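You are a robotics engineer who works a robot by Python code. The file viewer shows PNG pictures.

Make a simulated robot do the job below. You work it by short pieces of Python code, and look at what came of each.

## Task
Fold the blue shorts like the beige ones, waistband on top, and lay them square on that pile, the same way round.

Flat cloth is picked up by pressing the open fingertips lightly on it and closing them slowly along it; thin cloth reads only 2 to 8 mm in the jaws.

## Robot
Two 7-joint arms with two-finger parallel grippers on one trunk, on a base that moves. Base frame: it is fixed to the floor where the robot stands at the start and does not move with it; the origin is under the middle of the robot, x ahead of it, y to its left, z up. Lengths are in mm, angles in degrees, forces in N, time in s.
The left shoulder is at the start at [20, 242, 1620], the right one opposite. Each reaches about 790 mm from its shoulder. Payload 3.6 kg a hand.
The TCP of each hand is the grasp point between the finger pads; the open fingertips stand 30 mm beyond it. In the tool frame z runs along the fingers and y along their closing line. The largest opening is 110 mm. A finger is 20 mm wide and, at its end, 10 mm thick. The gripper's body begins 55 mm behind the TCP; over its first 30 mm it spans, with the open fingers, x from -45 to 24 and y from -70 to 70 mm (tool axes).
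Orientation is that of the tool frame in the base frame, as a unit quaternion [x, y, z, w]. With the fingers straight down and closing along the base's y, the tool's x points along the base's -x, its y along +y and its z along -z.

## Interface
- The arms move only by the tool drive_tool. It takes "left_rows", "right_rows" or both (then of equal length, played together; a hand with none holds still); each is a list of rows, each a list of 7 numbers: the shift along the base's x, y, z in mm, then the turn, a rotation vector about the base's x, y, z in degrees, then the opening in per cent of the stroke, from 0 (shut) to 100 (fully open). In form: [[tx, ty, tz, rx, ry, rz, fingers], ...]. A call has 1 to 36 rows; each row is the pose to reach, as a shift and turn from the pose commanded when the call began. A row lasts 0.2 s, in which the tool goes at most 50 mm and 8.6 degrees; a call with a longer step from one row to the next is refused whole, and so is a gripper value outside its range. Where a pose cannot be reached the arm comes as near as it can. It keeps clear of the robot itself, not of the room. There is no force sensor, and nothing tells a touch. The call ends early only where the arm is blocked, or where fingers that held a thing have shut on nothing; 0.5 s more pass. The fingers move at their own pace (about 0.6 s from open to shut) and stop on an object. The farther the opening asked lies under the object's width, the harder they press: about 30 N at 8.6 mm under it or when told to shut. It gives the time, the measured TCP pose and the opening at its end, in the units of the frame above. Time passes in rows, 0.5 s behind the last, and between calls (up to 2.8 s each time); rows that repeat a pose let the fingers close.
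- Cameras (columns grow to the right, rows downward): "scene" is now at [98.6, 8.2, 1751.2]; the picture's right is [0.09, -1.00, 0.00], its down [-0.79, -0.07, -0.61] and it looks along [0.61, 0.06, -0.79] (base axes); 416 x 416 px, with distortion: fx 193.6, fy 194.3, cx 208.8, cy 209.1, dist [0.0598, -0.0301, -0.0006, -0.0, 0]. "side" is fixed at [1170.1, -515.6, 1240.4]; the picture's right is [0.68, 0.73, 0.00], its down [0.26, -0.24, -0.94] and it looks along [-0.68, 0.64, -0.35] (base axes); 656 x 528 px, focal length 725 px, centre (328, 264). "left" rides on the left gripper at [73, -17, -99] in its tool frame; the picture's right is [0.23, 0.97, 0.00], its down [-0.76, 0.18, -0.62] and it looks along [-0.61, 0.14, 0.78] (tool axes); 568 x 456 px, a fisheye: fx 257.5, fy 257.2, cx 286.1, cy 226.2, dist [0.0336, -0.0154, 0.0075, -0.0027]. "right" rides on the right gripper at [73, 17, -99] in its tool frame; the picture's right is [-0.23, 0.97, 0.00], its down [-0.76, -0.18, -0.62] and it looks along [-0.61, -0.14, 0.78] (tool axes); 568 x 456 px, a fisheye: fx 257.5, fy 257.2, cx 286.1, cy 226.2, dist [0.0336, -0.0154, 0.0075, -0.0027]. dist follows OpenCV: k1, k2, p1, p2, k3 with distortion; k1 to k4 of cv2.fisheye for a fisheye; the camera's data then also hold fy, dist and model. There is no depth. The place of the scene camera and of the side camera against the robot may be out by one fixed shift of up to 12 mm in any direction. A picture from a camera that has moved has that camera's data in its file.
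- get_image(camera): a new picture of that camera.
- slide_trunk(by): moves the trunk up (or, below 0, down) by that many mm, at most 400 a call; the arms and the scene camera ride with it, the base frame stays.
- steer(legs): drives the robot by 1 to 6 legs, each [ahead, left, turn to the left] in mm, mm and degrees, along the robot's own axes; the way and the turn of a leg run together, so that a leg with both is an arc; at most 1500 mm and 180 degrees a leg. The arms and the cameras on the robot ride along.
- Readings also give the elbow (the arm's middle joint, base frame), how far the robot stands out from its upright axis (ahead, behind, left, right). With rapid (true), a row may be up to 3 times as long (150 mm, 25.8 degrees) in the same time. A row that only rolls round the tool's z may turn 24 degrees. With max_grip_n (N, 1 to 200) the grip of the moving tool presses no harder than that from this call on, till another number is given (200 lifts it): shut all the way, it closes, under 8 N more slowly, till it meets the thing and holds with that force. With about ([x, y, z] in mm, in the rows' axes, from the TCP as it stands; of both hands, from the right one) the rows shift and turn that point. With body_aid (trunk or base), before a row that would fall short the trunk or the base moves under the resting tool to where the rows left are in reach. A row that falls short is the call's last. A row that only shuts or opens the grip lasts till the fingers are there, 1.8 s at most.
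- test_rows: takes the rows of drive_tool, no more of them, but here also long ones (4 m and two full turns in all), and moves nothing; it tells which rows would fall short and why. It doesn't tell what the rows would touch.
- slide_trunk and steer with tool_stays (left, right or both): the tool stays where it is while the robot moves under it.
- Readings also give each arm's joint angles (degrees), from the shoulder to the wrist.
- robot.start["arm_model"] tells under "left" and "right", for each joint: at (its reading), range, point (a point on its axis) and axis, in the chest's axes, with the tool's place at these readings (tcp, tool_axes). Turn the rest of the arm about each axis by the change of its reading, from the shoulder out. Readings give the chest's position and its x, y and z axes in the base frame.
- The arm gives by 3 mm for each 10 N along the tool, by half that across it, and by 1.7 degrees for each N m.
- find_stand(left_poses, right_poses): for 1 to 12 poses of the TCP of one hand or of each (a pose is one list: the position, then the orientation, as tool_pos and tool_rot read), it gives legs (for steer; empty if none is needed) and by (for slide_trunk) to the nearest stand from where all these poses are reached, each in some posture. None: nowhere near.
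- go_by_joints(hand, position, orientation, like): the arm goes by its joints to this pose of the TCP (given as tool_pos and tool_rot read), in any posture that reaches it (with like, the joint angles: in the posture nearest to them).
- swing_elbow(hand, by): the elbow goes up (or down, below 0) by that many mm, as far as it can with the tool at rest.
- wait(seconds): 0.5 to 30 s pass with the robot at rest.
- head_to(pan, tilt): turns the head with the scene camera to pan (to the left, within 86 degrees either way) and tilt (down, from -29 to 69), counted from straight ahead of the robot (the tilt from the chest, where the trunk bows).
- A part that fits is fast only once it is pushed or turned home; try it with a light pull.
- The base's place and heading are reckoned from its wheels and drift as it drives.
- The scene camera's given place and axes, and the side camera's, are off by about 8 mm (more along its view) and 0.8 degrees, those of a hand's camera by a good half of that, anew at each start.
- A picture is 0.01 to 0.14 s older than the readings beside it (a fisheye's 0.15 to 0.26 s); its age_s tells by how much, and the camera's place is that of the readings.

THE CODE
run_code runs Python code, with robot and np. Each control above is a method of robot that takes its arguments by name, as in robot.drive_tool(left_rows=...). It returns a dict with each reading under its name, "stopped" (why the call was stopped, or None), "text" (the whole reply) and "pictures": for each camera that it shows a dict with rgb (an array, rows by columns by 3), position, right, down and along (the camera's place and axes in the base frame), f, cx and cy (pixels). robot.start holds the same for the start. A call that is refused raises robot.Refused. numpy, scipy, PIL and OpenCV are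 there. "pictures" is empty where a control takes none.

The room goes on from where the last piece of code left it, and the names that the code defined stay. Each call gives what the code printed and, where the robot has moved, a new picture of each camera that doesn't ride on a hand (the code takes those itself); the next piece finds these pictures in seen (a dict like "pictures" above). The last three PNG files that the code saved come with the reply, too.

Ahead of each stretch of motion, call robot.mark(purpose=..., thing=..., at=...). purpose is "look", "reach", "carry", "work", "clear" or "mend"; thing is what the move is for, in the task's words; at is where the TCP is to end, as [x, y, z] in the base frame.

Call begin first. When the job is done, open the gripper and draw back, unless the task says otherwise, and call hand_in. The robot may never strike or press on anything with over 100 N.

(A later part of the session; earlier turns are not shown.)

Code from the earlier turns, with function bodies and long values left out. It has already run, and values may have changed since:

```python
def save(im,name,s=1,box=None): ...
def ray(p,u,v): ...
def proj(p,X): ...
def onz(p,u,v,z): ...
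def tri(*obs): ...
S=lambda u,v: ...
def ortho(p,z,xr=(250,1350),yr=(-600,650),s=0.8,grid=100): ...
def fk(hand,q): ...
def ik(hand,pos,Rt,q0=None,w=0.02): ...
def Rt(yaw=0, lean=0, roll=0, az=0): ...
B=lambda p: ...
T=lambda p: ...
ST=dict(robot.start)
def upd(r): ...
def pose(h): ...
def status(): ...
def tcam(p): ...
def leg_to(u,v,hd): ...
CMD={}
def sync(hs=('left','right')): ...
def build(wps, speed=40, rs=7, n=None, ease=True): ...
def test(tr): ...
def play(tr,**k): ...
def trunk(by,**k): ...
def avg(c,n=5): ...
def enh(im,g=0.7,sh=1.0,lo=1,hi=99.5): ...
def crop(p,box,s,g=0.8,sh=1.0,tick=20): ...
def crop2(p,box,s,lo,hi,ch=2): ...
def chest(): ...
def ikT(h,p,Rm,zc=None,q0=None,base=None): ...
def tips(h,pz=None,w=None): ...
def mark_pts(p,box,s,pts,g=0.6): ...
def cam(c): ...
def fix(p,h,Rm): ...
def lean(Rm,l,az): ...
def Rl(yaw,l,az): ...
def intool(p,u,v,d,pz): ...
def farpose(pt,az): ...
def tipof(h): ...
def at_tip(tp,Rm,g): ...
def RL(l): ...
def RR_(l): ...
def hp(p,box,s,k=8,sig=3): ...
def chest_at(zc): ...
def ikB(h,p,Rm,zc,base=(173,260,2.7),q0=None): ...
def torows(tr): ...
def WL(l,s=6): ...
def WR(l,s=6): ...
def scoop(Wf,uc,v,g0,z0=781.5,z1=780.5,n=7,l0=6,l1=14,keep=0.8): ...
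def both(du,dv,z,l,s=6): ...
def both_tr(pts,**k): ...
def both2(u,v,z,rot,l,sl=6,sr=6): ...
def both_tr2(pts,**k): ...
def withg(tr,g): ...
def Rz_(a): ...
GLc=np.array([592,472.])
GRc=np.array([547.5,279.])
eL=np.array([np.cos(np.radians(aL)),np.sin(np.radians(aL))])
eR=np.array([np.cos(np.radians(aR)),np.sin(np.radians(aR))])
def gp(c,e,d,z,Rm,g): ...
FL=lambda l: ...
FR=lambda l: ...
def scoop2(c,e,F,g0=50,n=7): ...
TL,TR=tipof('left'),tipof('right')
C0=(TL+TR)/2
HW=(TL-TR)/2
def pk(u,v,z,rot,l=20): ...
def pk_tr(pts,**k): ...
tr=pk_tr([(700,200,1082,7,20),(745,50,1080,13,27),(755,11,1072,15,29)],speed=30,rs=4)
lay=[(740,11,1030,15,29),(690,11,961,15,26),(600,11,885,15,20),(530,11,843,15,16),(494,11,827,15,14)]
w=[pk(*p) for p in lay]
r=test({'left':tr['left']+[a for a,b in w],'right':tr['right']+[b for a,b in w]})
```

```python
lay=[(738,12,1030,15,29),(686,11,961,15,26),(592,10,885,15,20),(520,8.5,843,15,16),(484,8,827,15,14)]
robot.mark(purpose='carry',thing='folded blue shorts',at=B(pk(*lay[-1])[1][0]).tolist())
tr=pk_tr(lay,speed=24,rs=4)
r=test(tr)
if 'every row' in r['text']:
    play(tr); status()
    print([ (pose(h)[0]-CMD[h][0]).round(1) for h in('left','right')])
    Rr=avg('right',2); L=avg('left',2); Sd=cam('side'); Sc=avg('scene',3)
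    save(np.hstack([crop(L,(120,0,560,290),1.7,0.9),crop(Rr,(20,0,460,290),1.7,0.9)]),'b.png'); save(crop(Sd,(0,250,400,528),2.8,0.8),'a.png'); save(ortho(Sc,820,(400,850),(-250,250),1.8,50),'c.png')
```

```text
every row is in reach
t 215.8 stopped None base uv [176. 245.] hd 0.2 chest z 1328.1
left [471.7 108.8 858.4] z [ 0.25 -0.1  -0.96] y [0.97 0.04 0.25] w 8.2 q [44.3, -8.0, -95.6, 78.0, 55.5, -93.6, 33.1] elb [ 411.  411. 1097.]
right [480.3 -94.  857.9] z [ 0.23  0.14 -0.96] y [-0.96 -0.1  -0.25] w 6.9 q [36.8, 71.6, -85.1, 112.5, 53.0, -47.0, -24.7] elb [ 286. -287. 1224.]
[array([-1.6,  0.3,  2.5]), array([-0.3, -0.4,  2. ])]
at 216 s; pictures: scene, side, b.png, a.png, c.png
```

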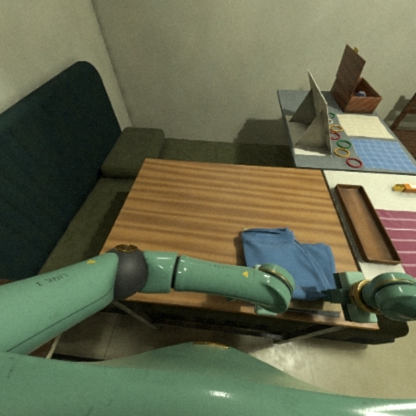

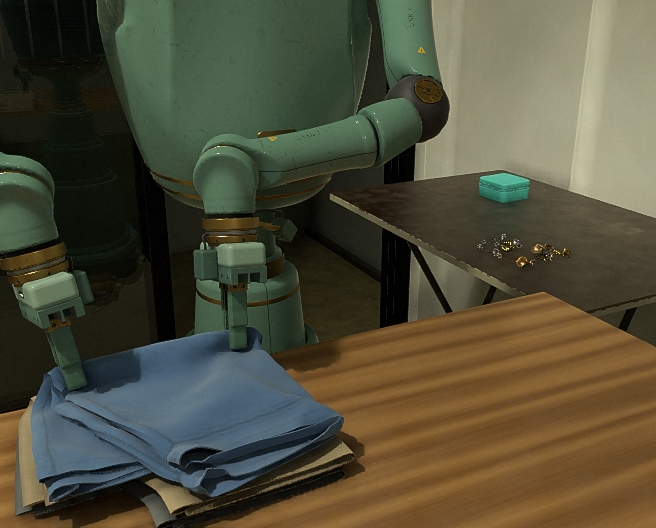

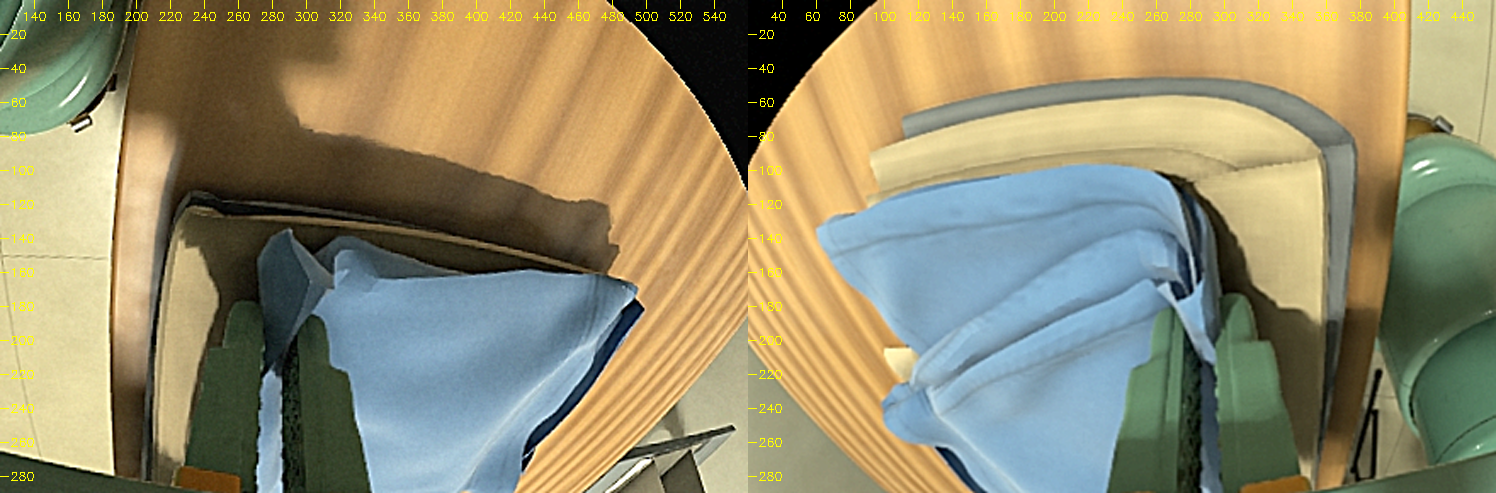

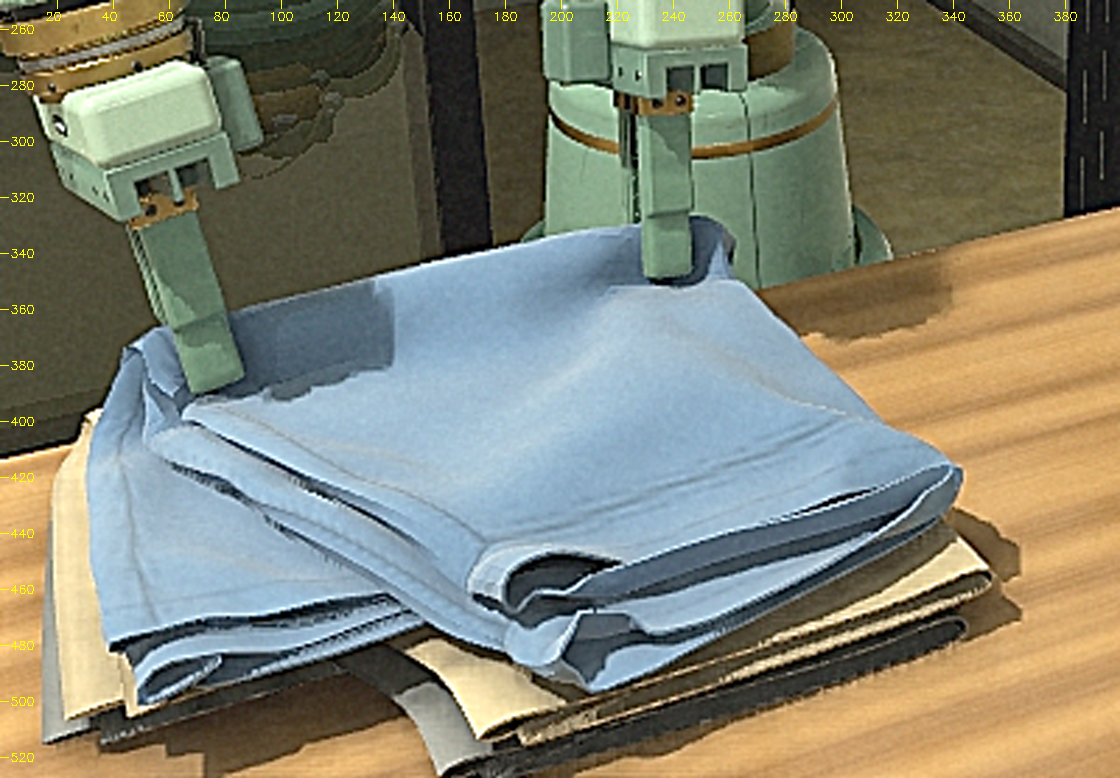

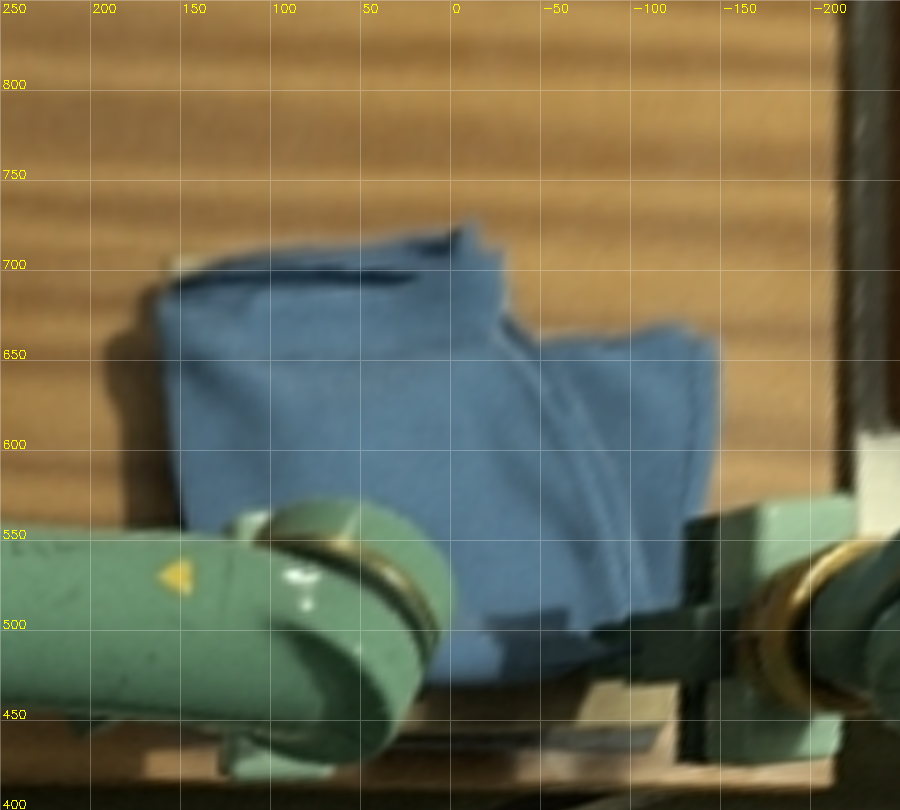

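```python
status()
for h in CMD: print(h, CMD[h][0], CMD[h][1].as_matrix() if hasattr(CMD[h][1],'as_matrix') else CMD[h][1], CMD[h][2])
save(ortho(avg('scene',3),820,(400,850),(-250,250),1.8,50),'a.png')
save(crop(cam('side'),(0,250,400,528),2.8,0.8),'b.png')
```

```text
t 215.8 stopped None base uv [176. 245.] hd 0.2 chest z 1328.1
left [471.7 108.8 858.4] z [ 0.25 -0.1  -0.96] y [0.97 0.04 0.25] w 8.2 q [44.3, -8.0, -95.6, 78.0, 55.5, -93.6, 33.1] elb [ 411.  411. 1097.]
right [480.3 -94.  857.9] z [ 0.23  0.14 -0.96] y [-0.96 -0.1  -0.25] w 6.9 q [36.8, 71.6, -85.1, 112.5, 53.0, -47.0, -24.7] elb [ 286. -287. 1224.]
left [473.28294558 108.5644727  855.94941034] [[-0.00943599  0.96970465  0.24409805]
 [ 0.99479859  0.03386283 -0.09606809]
 [-0.10142352  0.2419219  -0.96498034]] 0.0
right [480.54354071 -93.55558133 855.94941034] [[ 0.12910504 -0.96498034  0.22835241]
 [-0.98643051 -0.10142352  0.12910504]
 [-0.10142352 -0.2419219  -0.96498034]] 0.0
at 216 s; pictures: a.png, b.png
```

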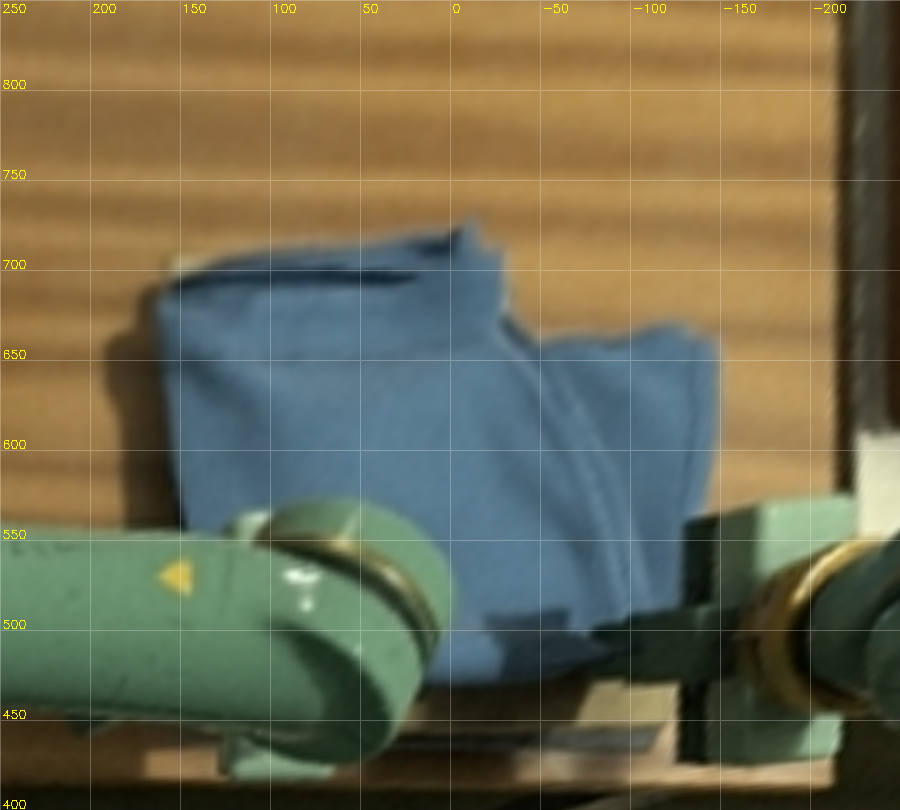

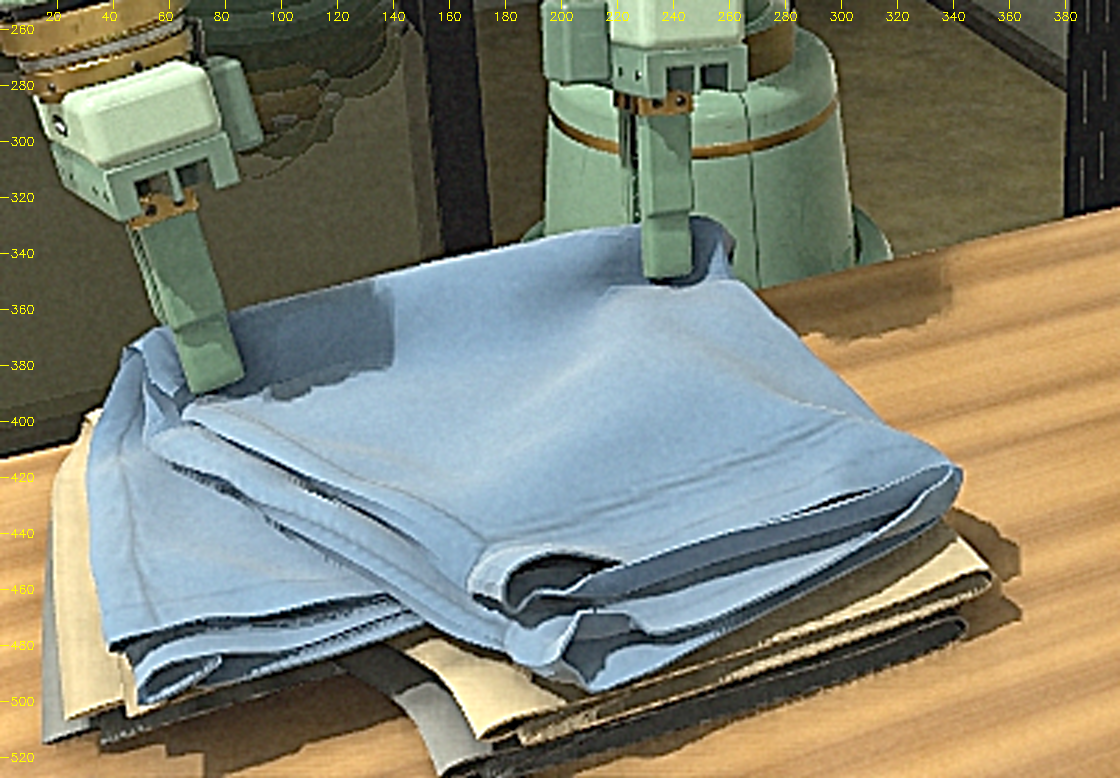

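```python
L0,R0_=CMD['left'],CMD['right']
def sh(c,d,g): return (c[0]+np.array(d,float),c[1],g)
rel={'left':[sh(L0,(0,0,2),15),sh(L0,(0,0,3),28),sh(L0,(0,0,3),28)],'right':[sh(R0_,(0,0,2),15),sh(R0_,(0,0,3),28),sh(R0_,(0,0,3),28)]}
save(cam('scene')['rgb'] if False else crop(cam('scene'),(0,0,416,416),2.2,1.0),'a.png')
save(crop(cam('side'),(0,0,656,528),1.5,0.9),'b.png')
wp={'left':[sh(L0,(-8,2,22),28),sh(L0,(-26,6,60),34),sh(L0,(-45,50,125),70),sh(L0,(-55,140,150),100)],
    'right':[sh(R0_,(-8,-2,22),28),sh(R0_,(-26,-8,60),34),sh(R0_,(-45,-35,125),70),sh(R0_,(-70,-95,165),100)]}
tr=build(wp,speed=35)
r=test(tr); print(len(tr['left']))
```

```text
left hand would fall short: row 5, 6, 7, 8, 9 (row 5: the arm would meet the robot's body; short by 8.0 mm and 0.0 degrees; the last pose is in reach with the trunk moved by 100.0 mm; with body_aid the robot looks for a place from which the rows are in reach)
9
at 216 s; pictures: scene, side, a.png, b.png
```

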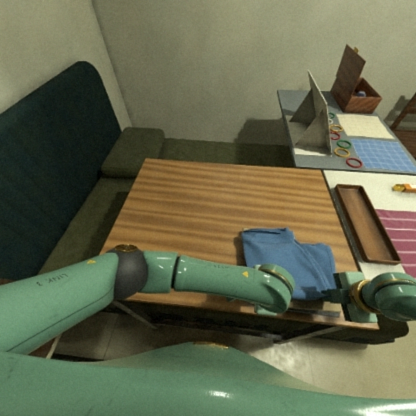

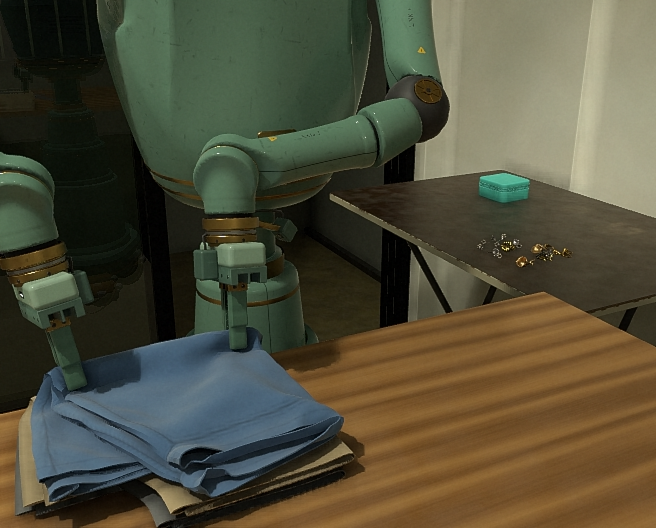

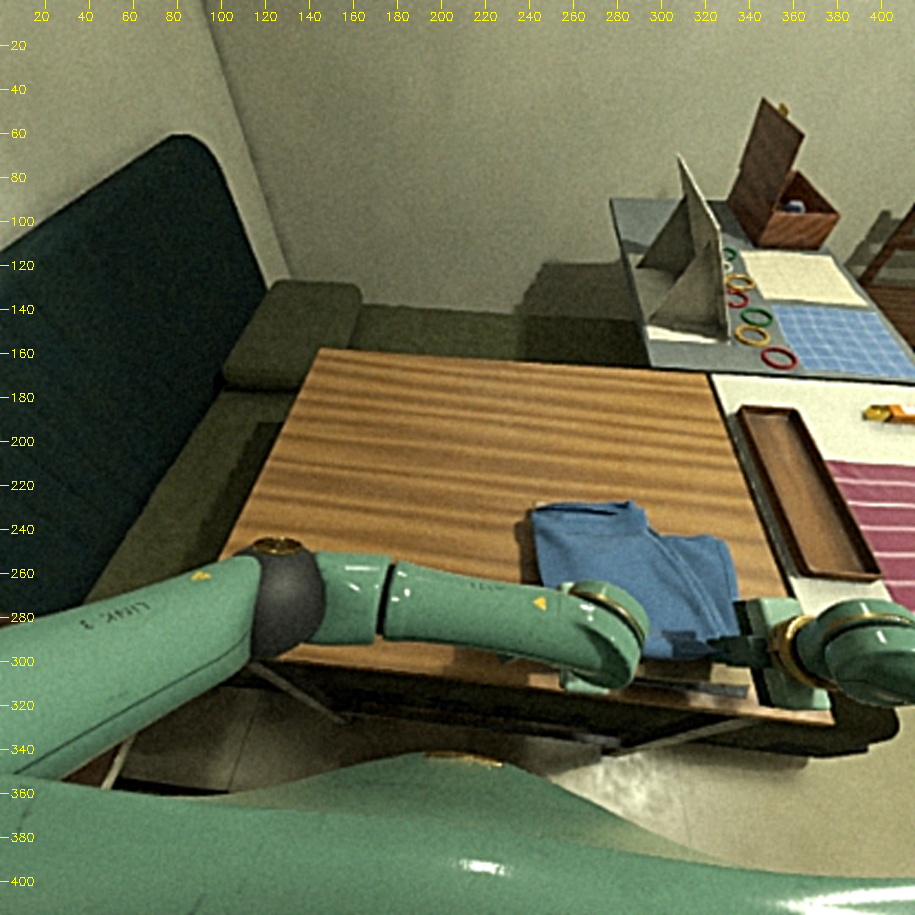

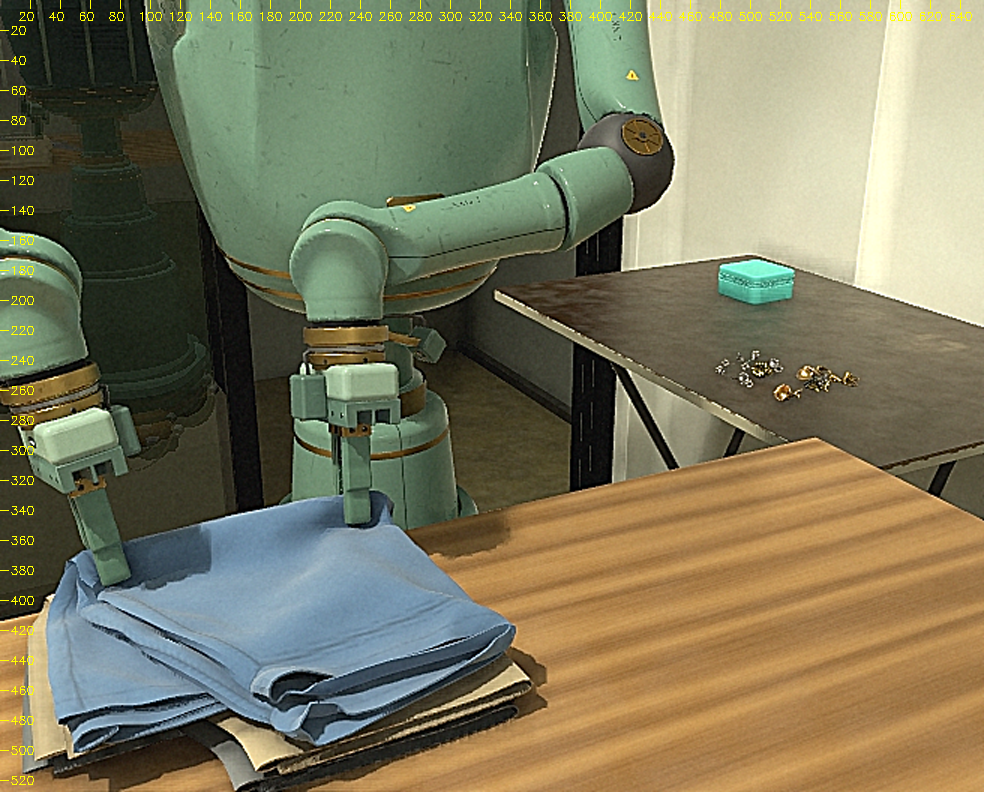

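```python
def sh2(c,d,g,Rm=None): return (c[0]+np.array(d,float),c[1] if Rm is None else Rm,g)
for endL in [(20,170,120),(40,200,120),(30,220,110)]:
    RL1=lean(L0[1],-10,0)
    wp={'left':[sh(L0,(-7,2,22),28),sh(L0,(-18,6,58),34),sh2(L0,(-8,60,105),70,lean(L0[1],-6,0)),sh2(L0,endL,100,Rz_(20)@lean(L0[1],-12,0))],
        'right':[sh(R0_,(-7,-2,22),28),sh(R0_,(-20,-8,58),34),sh(R0_,(-40,-30,115),70),sh(R0_,(-70,-75,150),100)]}
    tr=build(wp,speed=38)
    r=test(tr); print(endL,len(tr['left']))
```

```text
every row is in reach
(20, 170, 120) 8
every row is in reach
(40, 200, 120) 9
every row is in reach
(30, 220, 110) 10
at 216 s; pictures: scene, side
```

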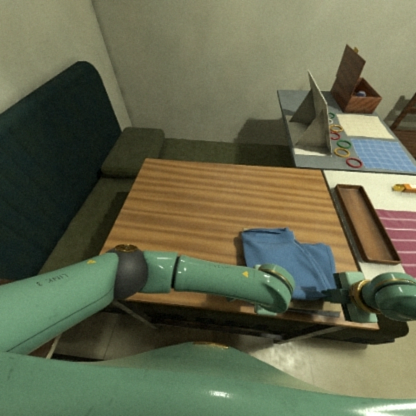

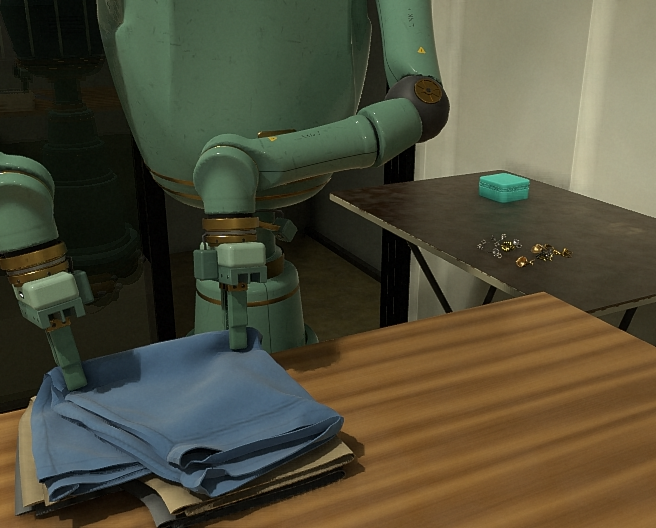

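```python
robot.mark(purpose='clear',thing='blue shorts',at=B(L0[0]+np.array([-20,6,65])).tolist())
rows={'left':[sh(L0,(0,0,1.5),16),sh(L0,(0,0,3),28),sh(L0,(-2,0,6),30),sh(L0,(-7,2,20),30),sh(L0,(-14,4,42),32),sh(L0,(-19,7,65),36)],
      'right':[sh(R0_,(0,0,1.5),16),sh(R0_,(0,0,3),28),sh(R0_,(-2,0,6),30),sh(R0_,(-7,-2,20),30),sh(R0_,(-14,-5,42),32),sh(R0_,(-21,-9,65),36)]}
r=test(rows)
if 'every row' in r['text']:
    play(rows); status()
save(ortho(avg('scene',3),820,(400,850),(-250,250),1.8,50),'a.png')
save(crop(cam('side'),(0,250,400,528),2.8,0.8),'b.png')
save(np.hstack([cam('left')['rgb'],cam('right')['rgb']]),'c.png')
```

```text
every row is in reach
t 217.4 stopped None base uv [175. 245.] hd 0.2 chest z 1328.0
left [452.6 116.6 923.1] z [ 0.25 -0.1  -0.96] y [0.97 0.03 0.25] w 39.9 q [46.1, -5.5, -91.8, 93.1, 64.6, -110.8, 43.5] elb [ 422.  425. 1102.]
right [ 458.2 -102.6  922.5] z [ 0.23  0.13 -0.96] y [-0.96 -0.1  -0.24] w 40.3 q [38.8, 82.3, -83.1, 125.9, 57.7, -51.8, -23.5] elb [ 258. -305. 1272.]
at 217 s; pictures: scene, side, a.png, b.png, c.png
```

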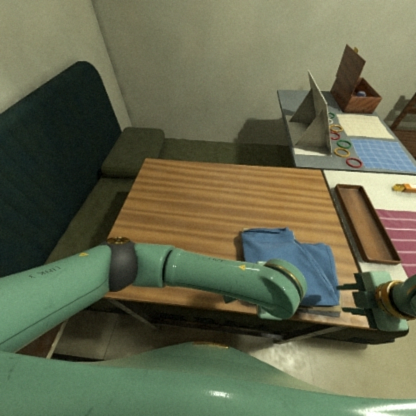

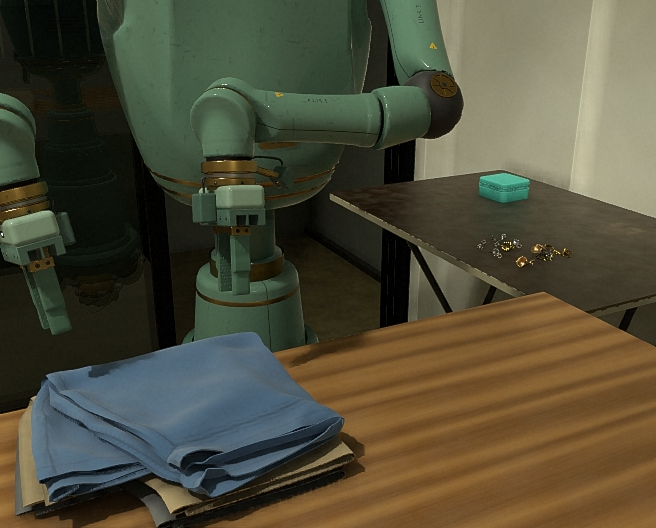

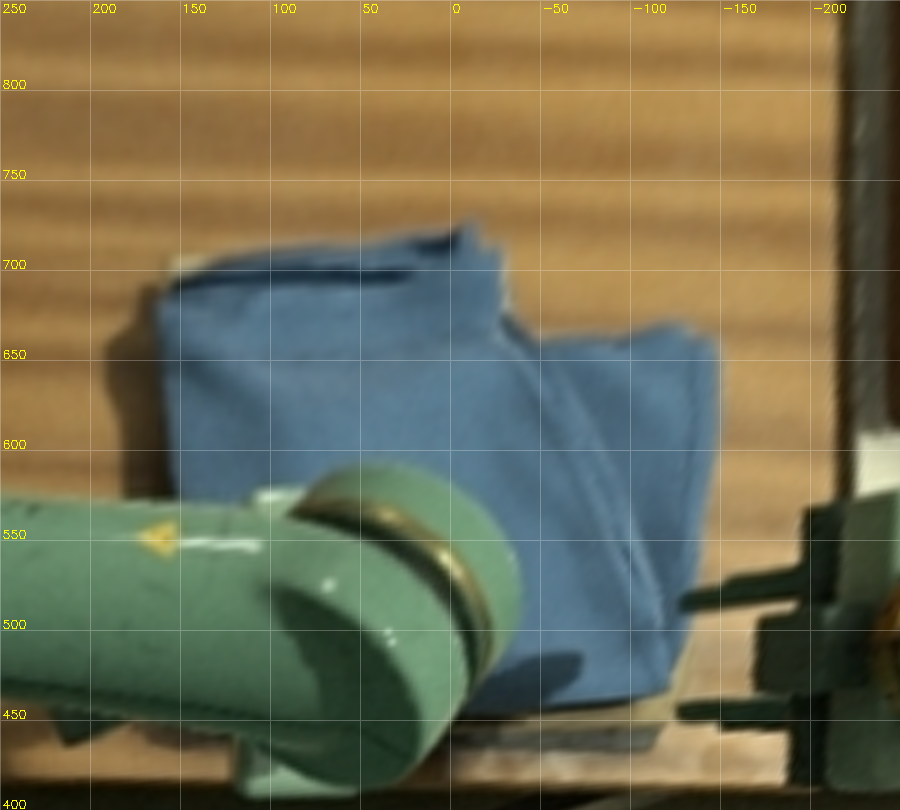

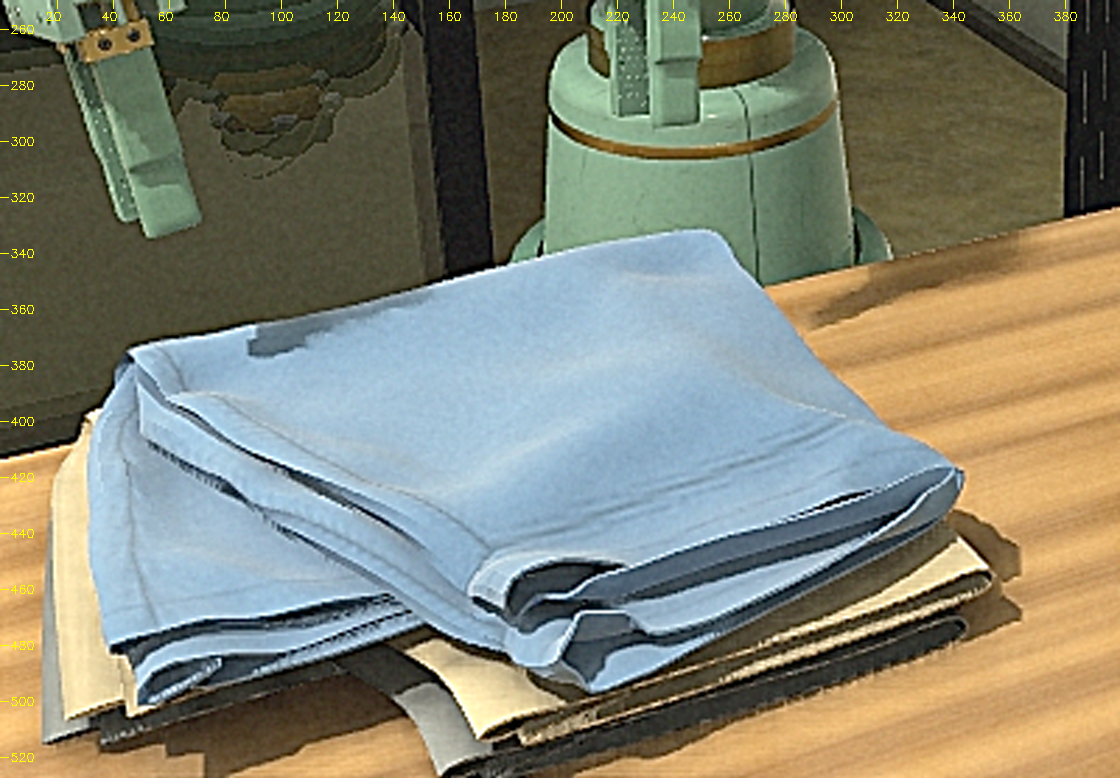

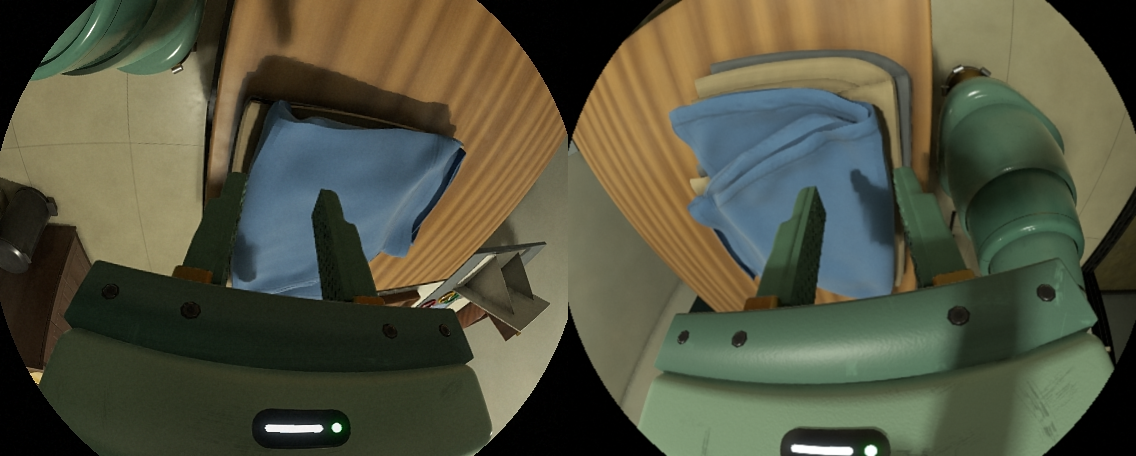

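```python
status()
pl=avg('left',3); pr=avg('right',3)
save(crop(pl,(190,50,490,320),3.4,0.75),'a.png')
save(crop(pr,(80,30,380,310),3.4,0.75),'b.png')
a=ortho(pl,815,(400,760),(-220,220),1.6,50); b=ortho(pr,815,(400,760),(-220,220),1.6,50)
save(np.hstack([np.array(a),np.array(b)]),'c.png')
```

```text
t 217.4 stopped None base uv [175. 245.] hd 0.2 chest z 1328.0
left [452.6 116.6 923.1] z [ 0.25 -0.1  -0.96] y [0.97 0.03 0.25] w 39.9 q [46.1, -5.5, -91.8, 93.1, 64.6, -110.8, 43.5] elb [ 422.  425. 1102.]
right [ 458.2 -102.6  922.5] z [ 0.23  0.13 -0.96] y [-0.96 -0.1  -0.24] w 40.3 q [38.8, 82.3, -83.1, 125.9, 57.7, -51.8, -23.5] elb [ 258. -305. 1272.]
at 217 s; pictures: a.png, b.png, c.png
```

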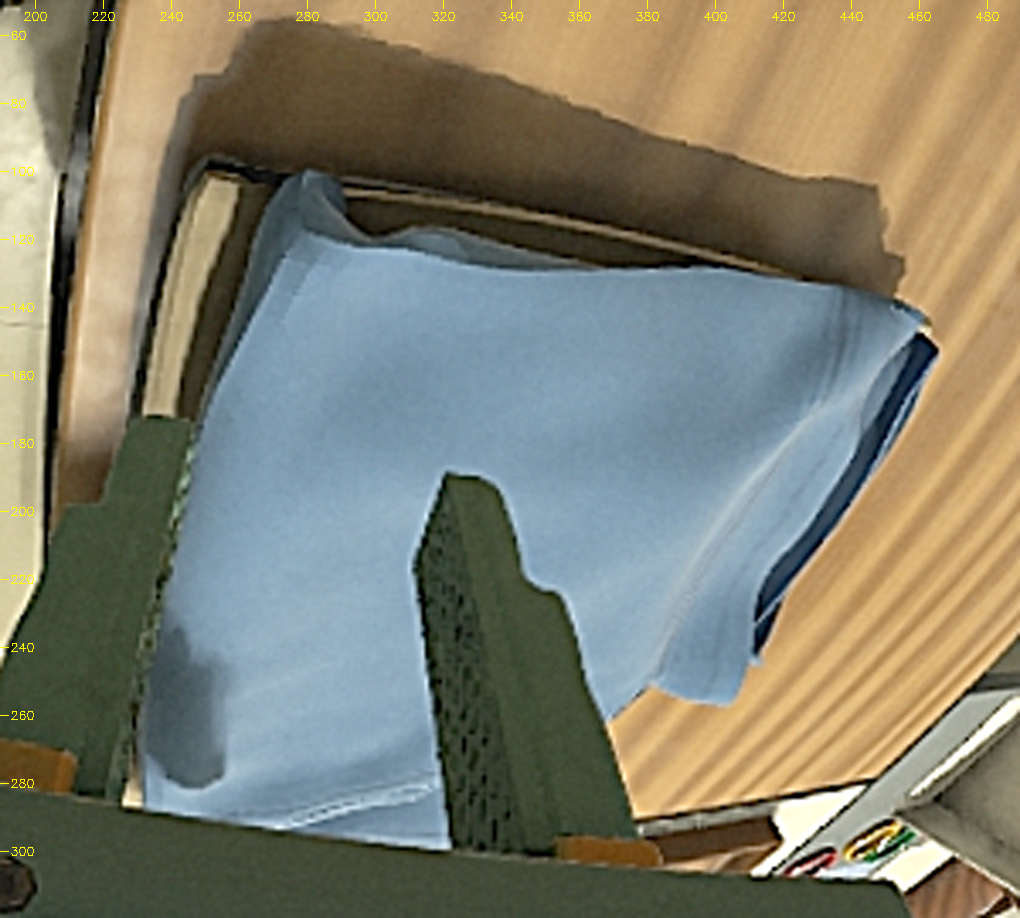

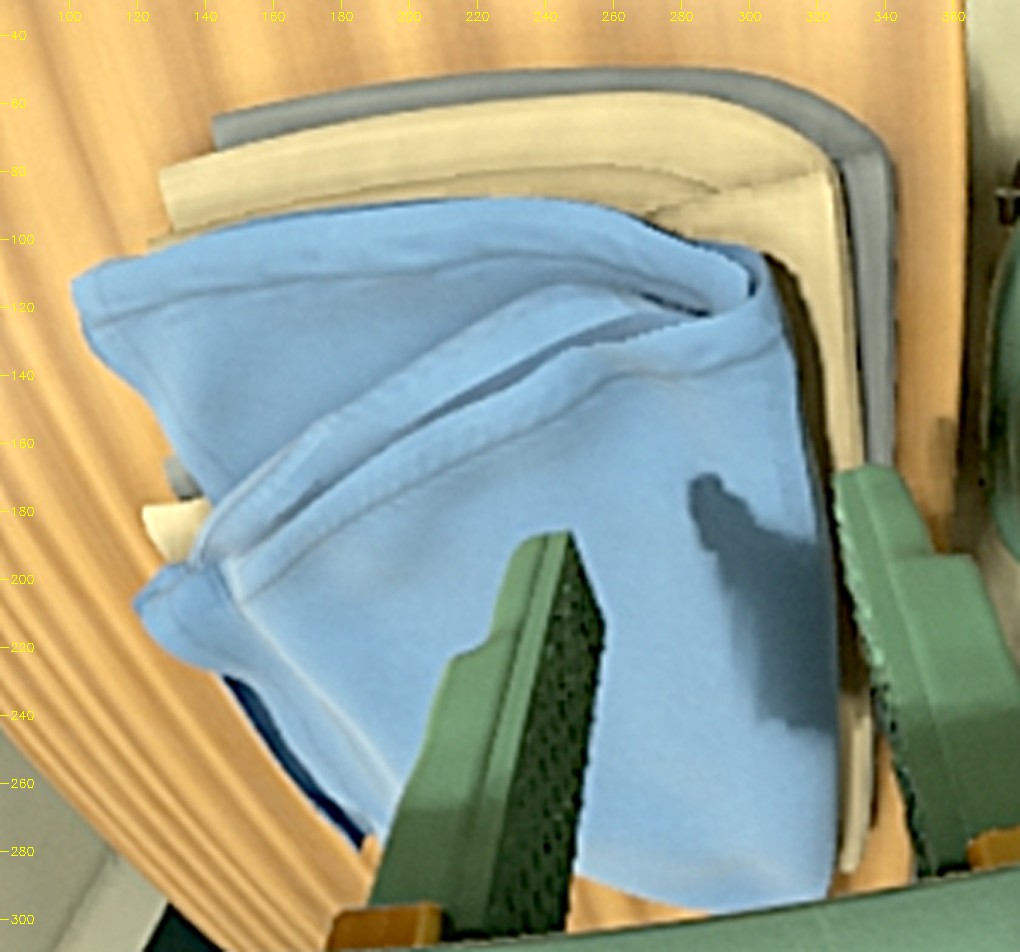

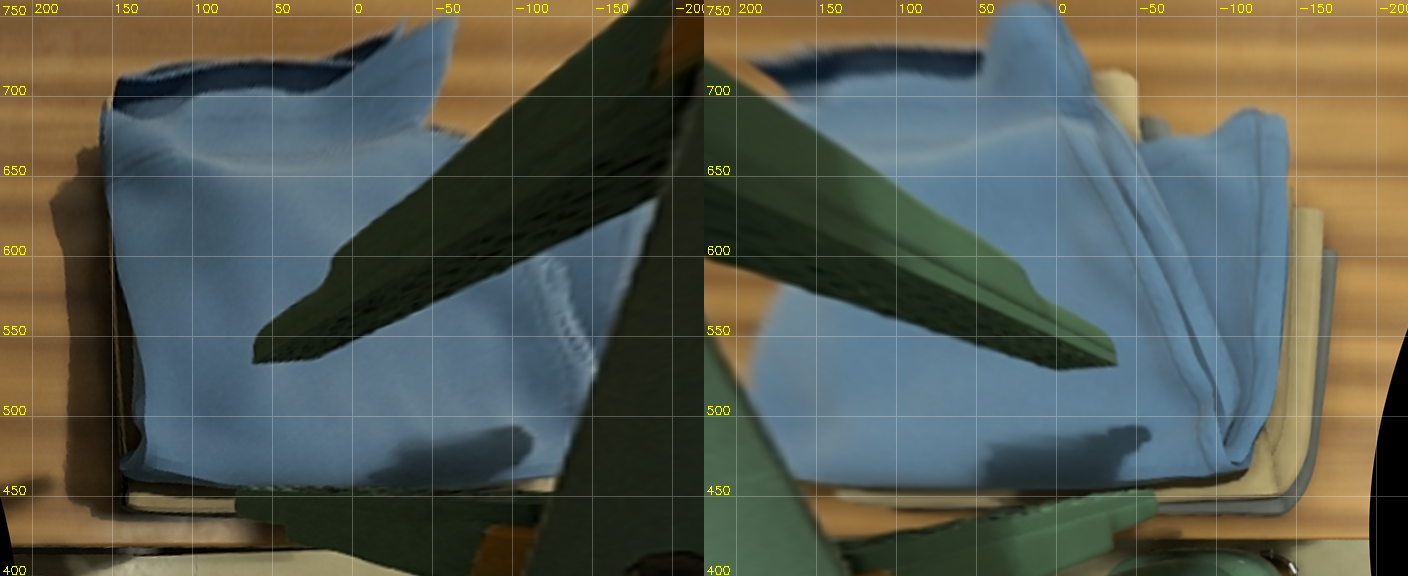

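```python
wp={'left':[sh2(L0,(-6,65,108),72,lean(L0[1],-6,0)),sh2(L0,(30,200,120),100,Rz_(20)@lean(L0[1],-12,0))],
    'right':[sh(R0_,(-40,-32,118),72),sh(R0_,(-70,-75,150),100)]}
tr=build(wp,speed=38)
r=test(tr)
if 'every row' in r['text']:
    robot.mark(purpose='clear',thing='blue shorts',at=B(tr['left'][-1][0]).tolist())
    play(tr); status()
save(ortho(avg('scene',3),825,(400,850),(-250,250),1.8,50),'a.png')
save(crop(cam('side'),(0,250,400,528),2.8,0.8),'b.png')
save(np.hstack([cam('left')['rgb'],cam('right')['rgb']]),'c.png')
```

```text
every row is in reach
t 219.3 stopped None base uv [175. 245.] hd 0.2 chest z 1328.4
left [501.  309.4 977.9] z [ 0.07 -0.08 -0.99] y [0.93 0.37 0.04] w 109.9 q [51.3, 28.4, -77.7, 118.7, 88.3, -114.8, 52.9] elb [ 431.  607. 1141.]
right [ 409.7 -168.8 1007.6] z [ 0.23  0.13 -0.96] y [-0.96 -0.1  -0.24] w 109.6 q [42.6, 106.8, -82.9, 135.3, 75.0, -42.6, -45.9] elb [ 176. -307. 1378.]
at 219 s; pictures: scene, side, a.png, b.png, c.png
```

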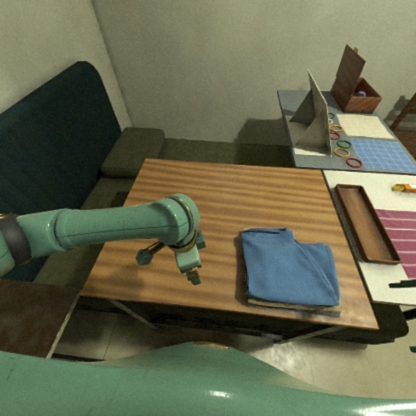

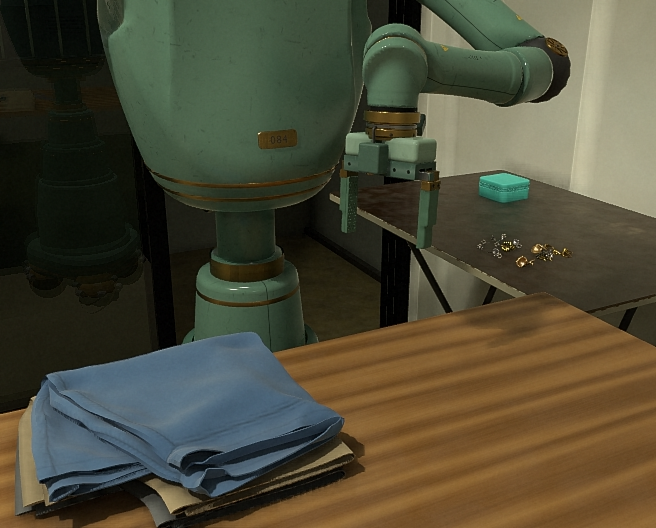

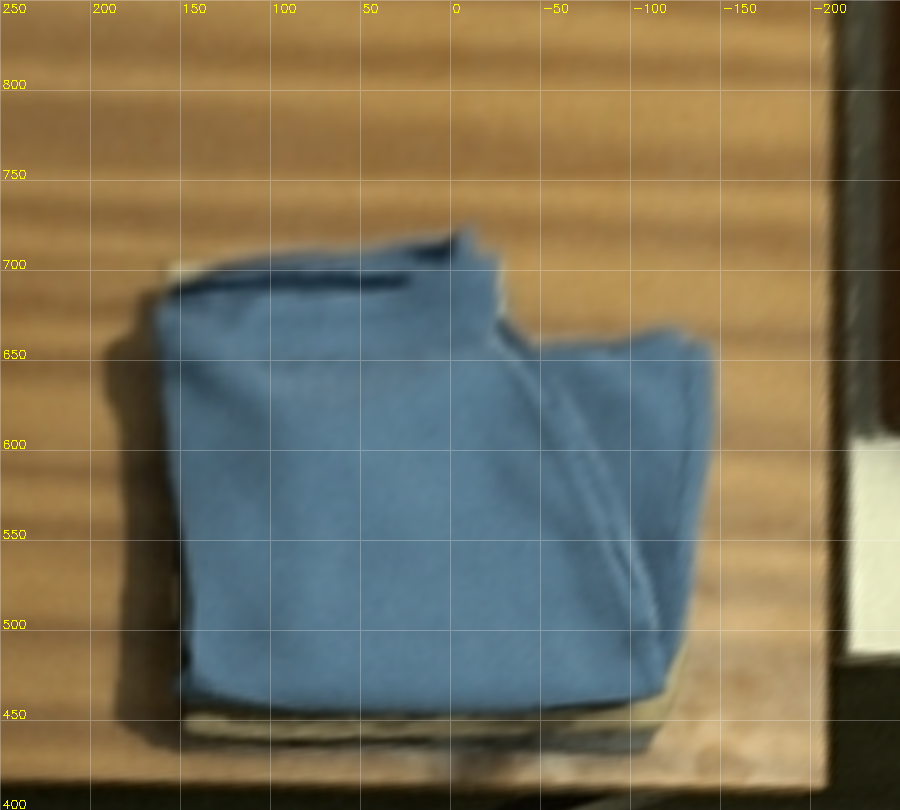

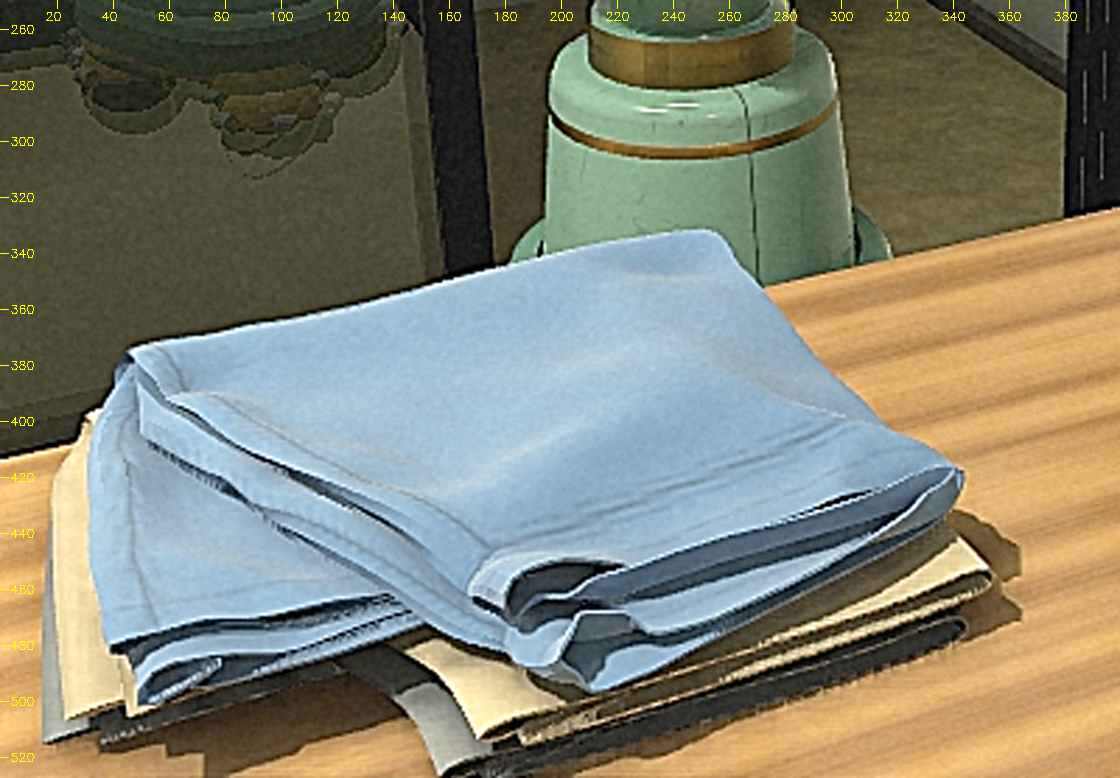

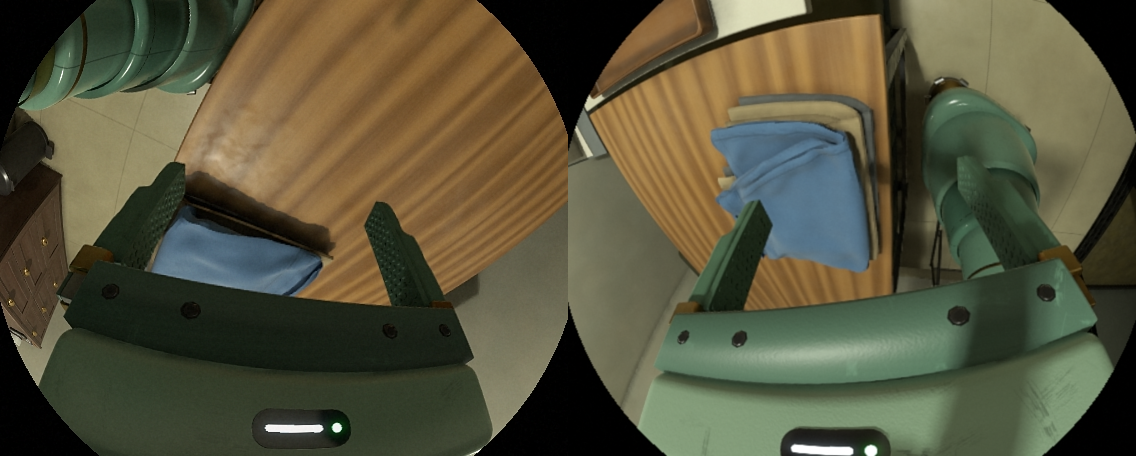

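```python
p0=robot.start['pictures']; print(p0.keys())
save(np.hstack([p0['side']['rgb'],cam('side')['rgb']]),'a.png')
import cv2
save(cv2.resize(np.hstack([p0['scene']['rgb'],cam('scene')['rgb']]),None,fx=1.8,fy=1.8,interpolation=cv2.INTER_CUBIC),'b.png')
```

```text
dict_keys(['scene', 'right', 'left', 'side'])
at 219 s; pictures: a.png, b.png
```

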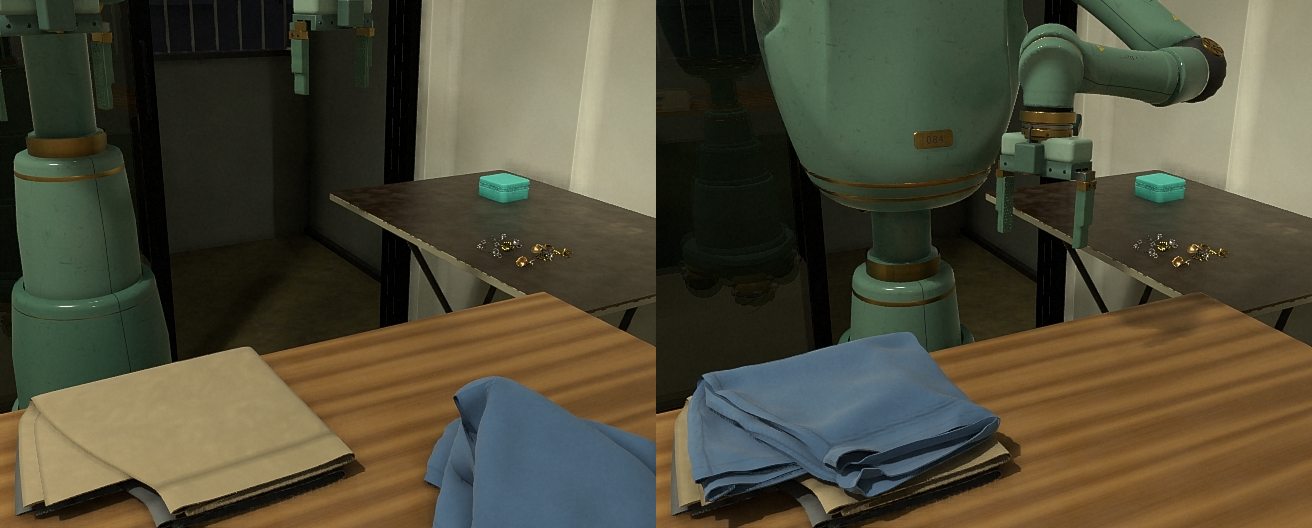

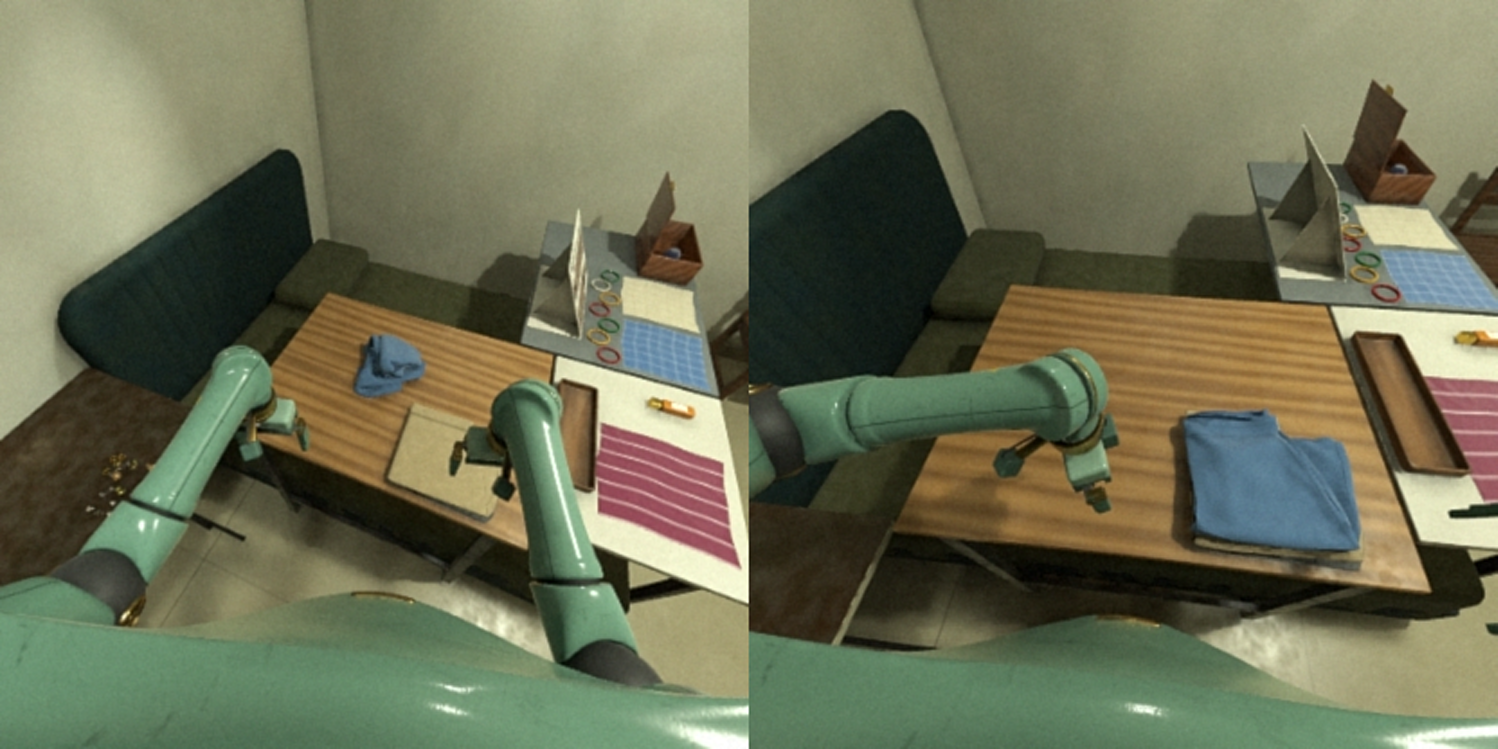

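Request:
hand_in()

```text
Handed in.
```

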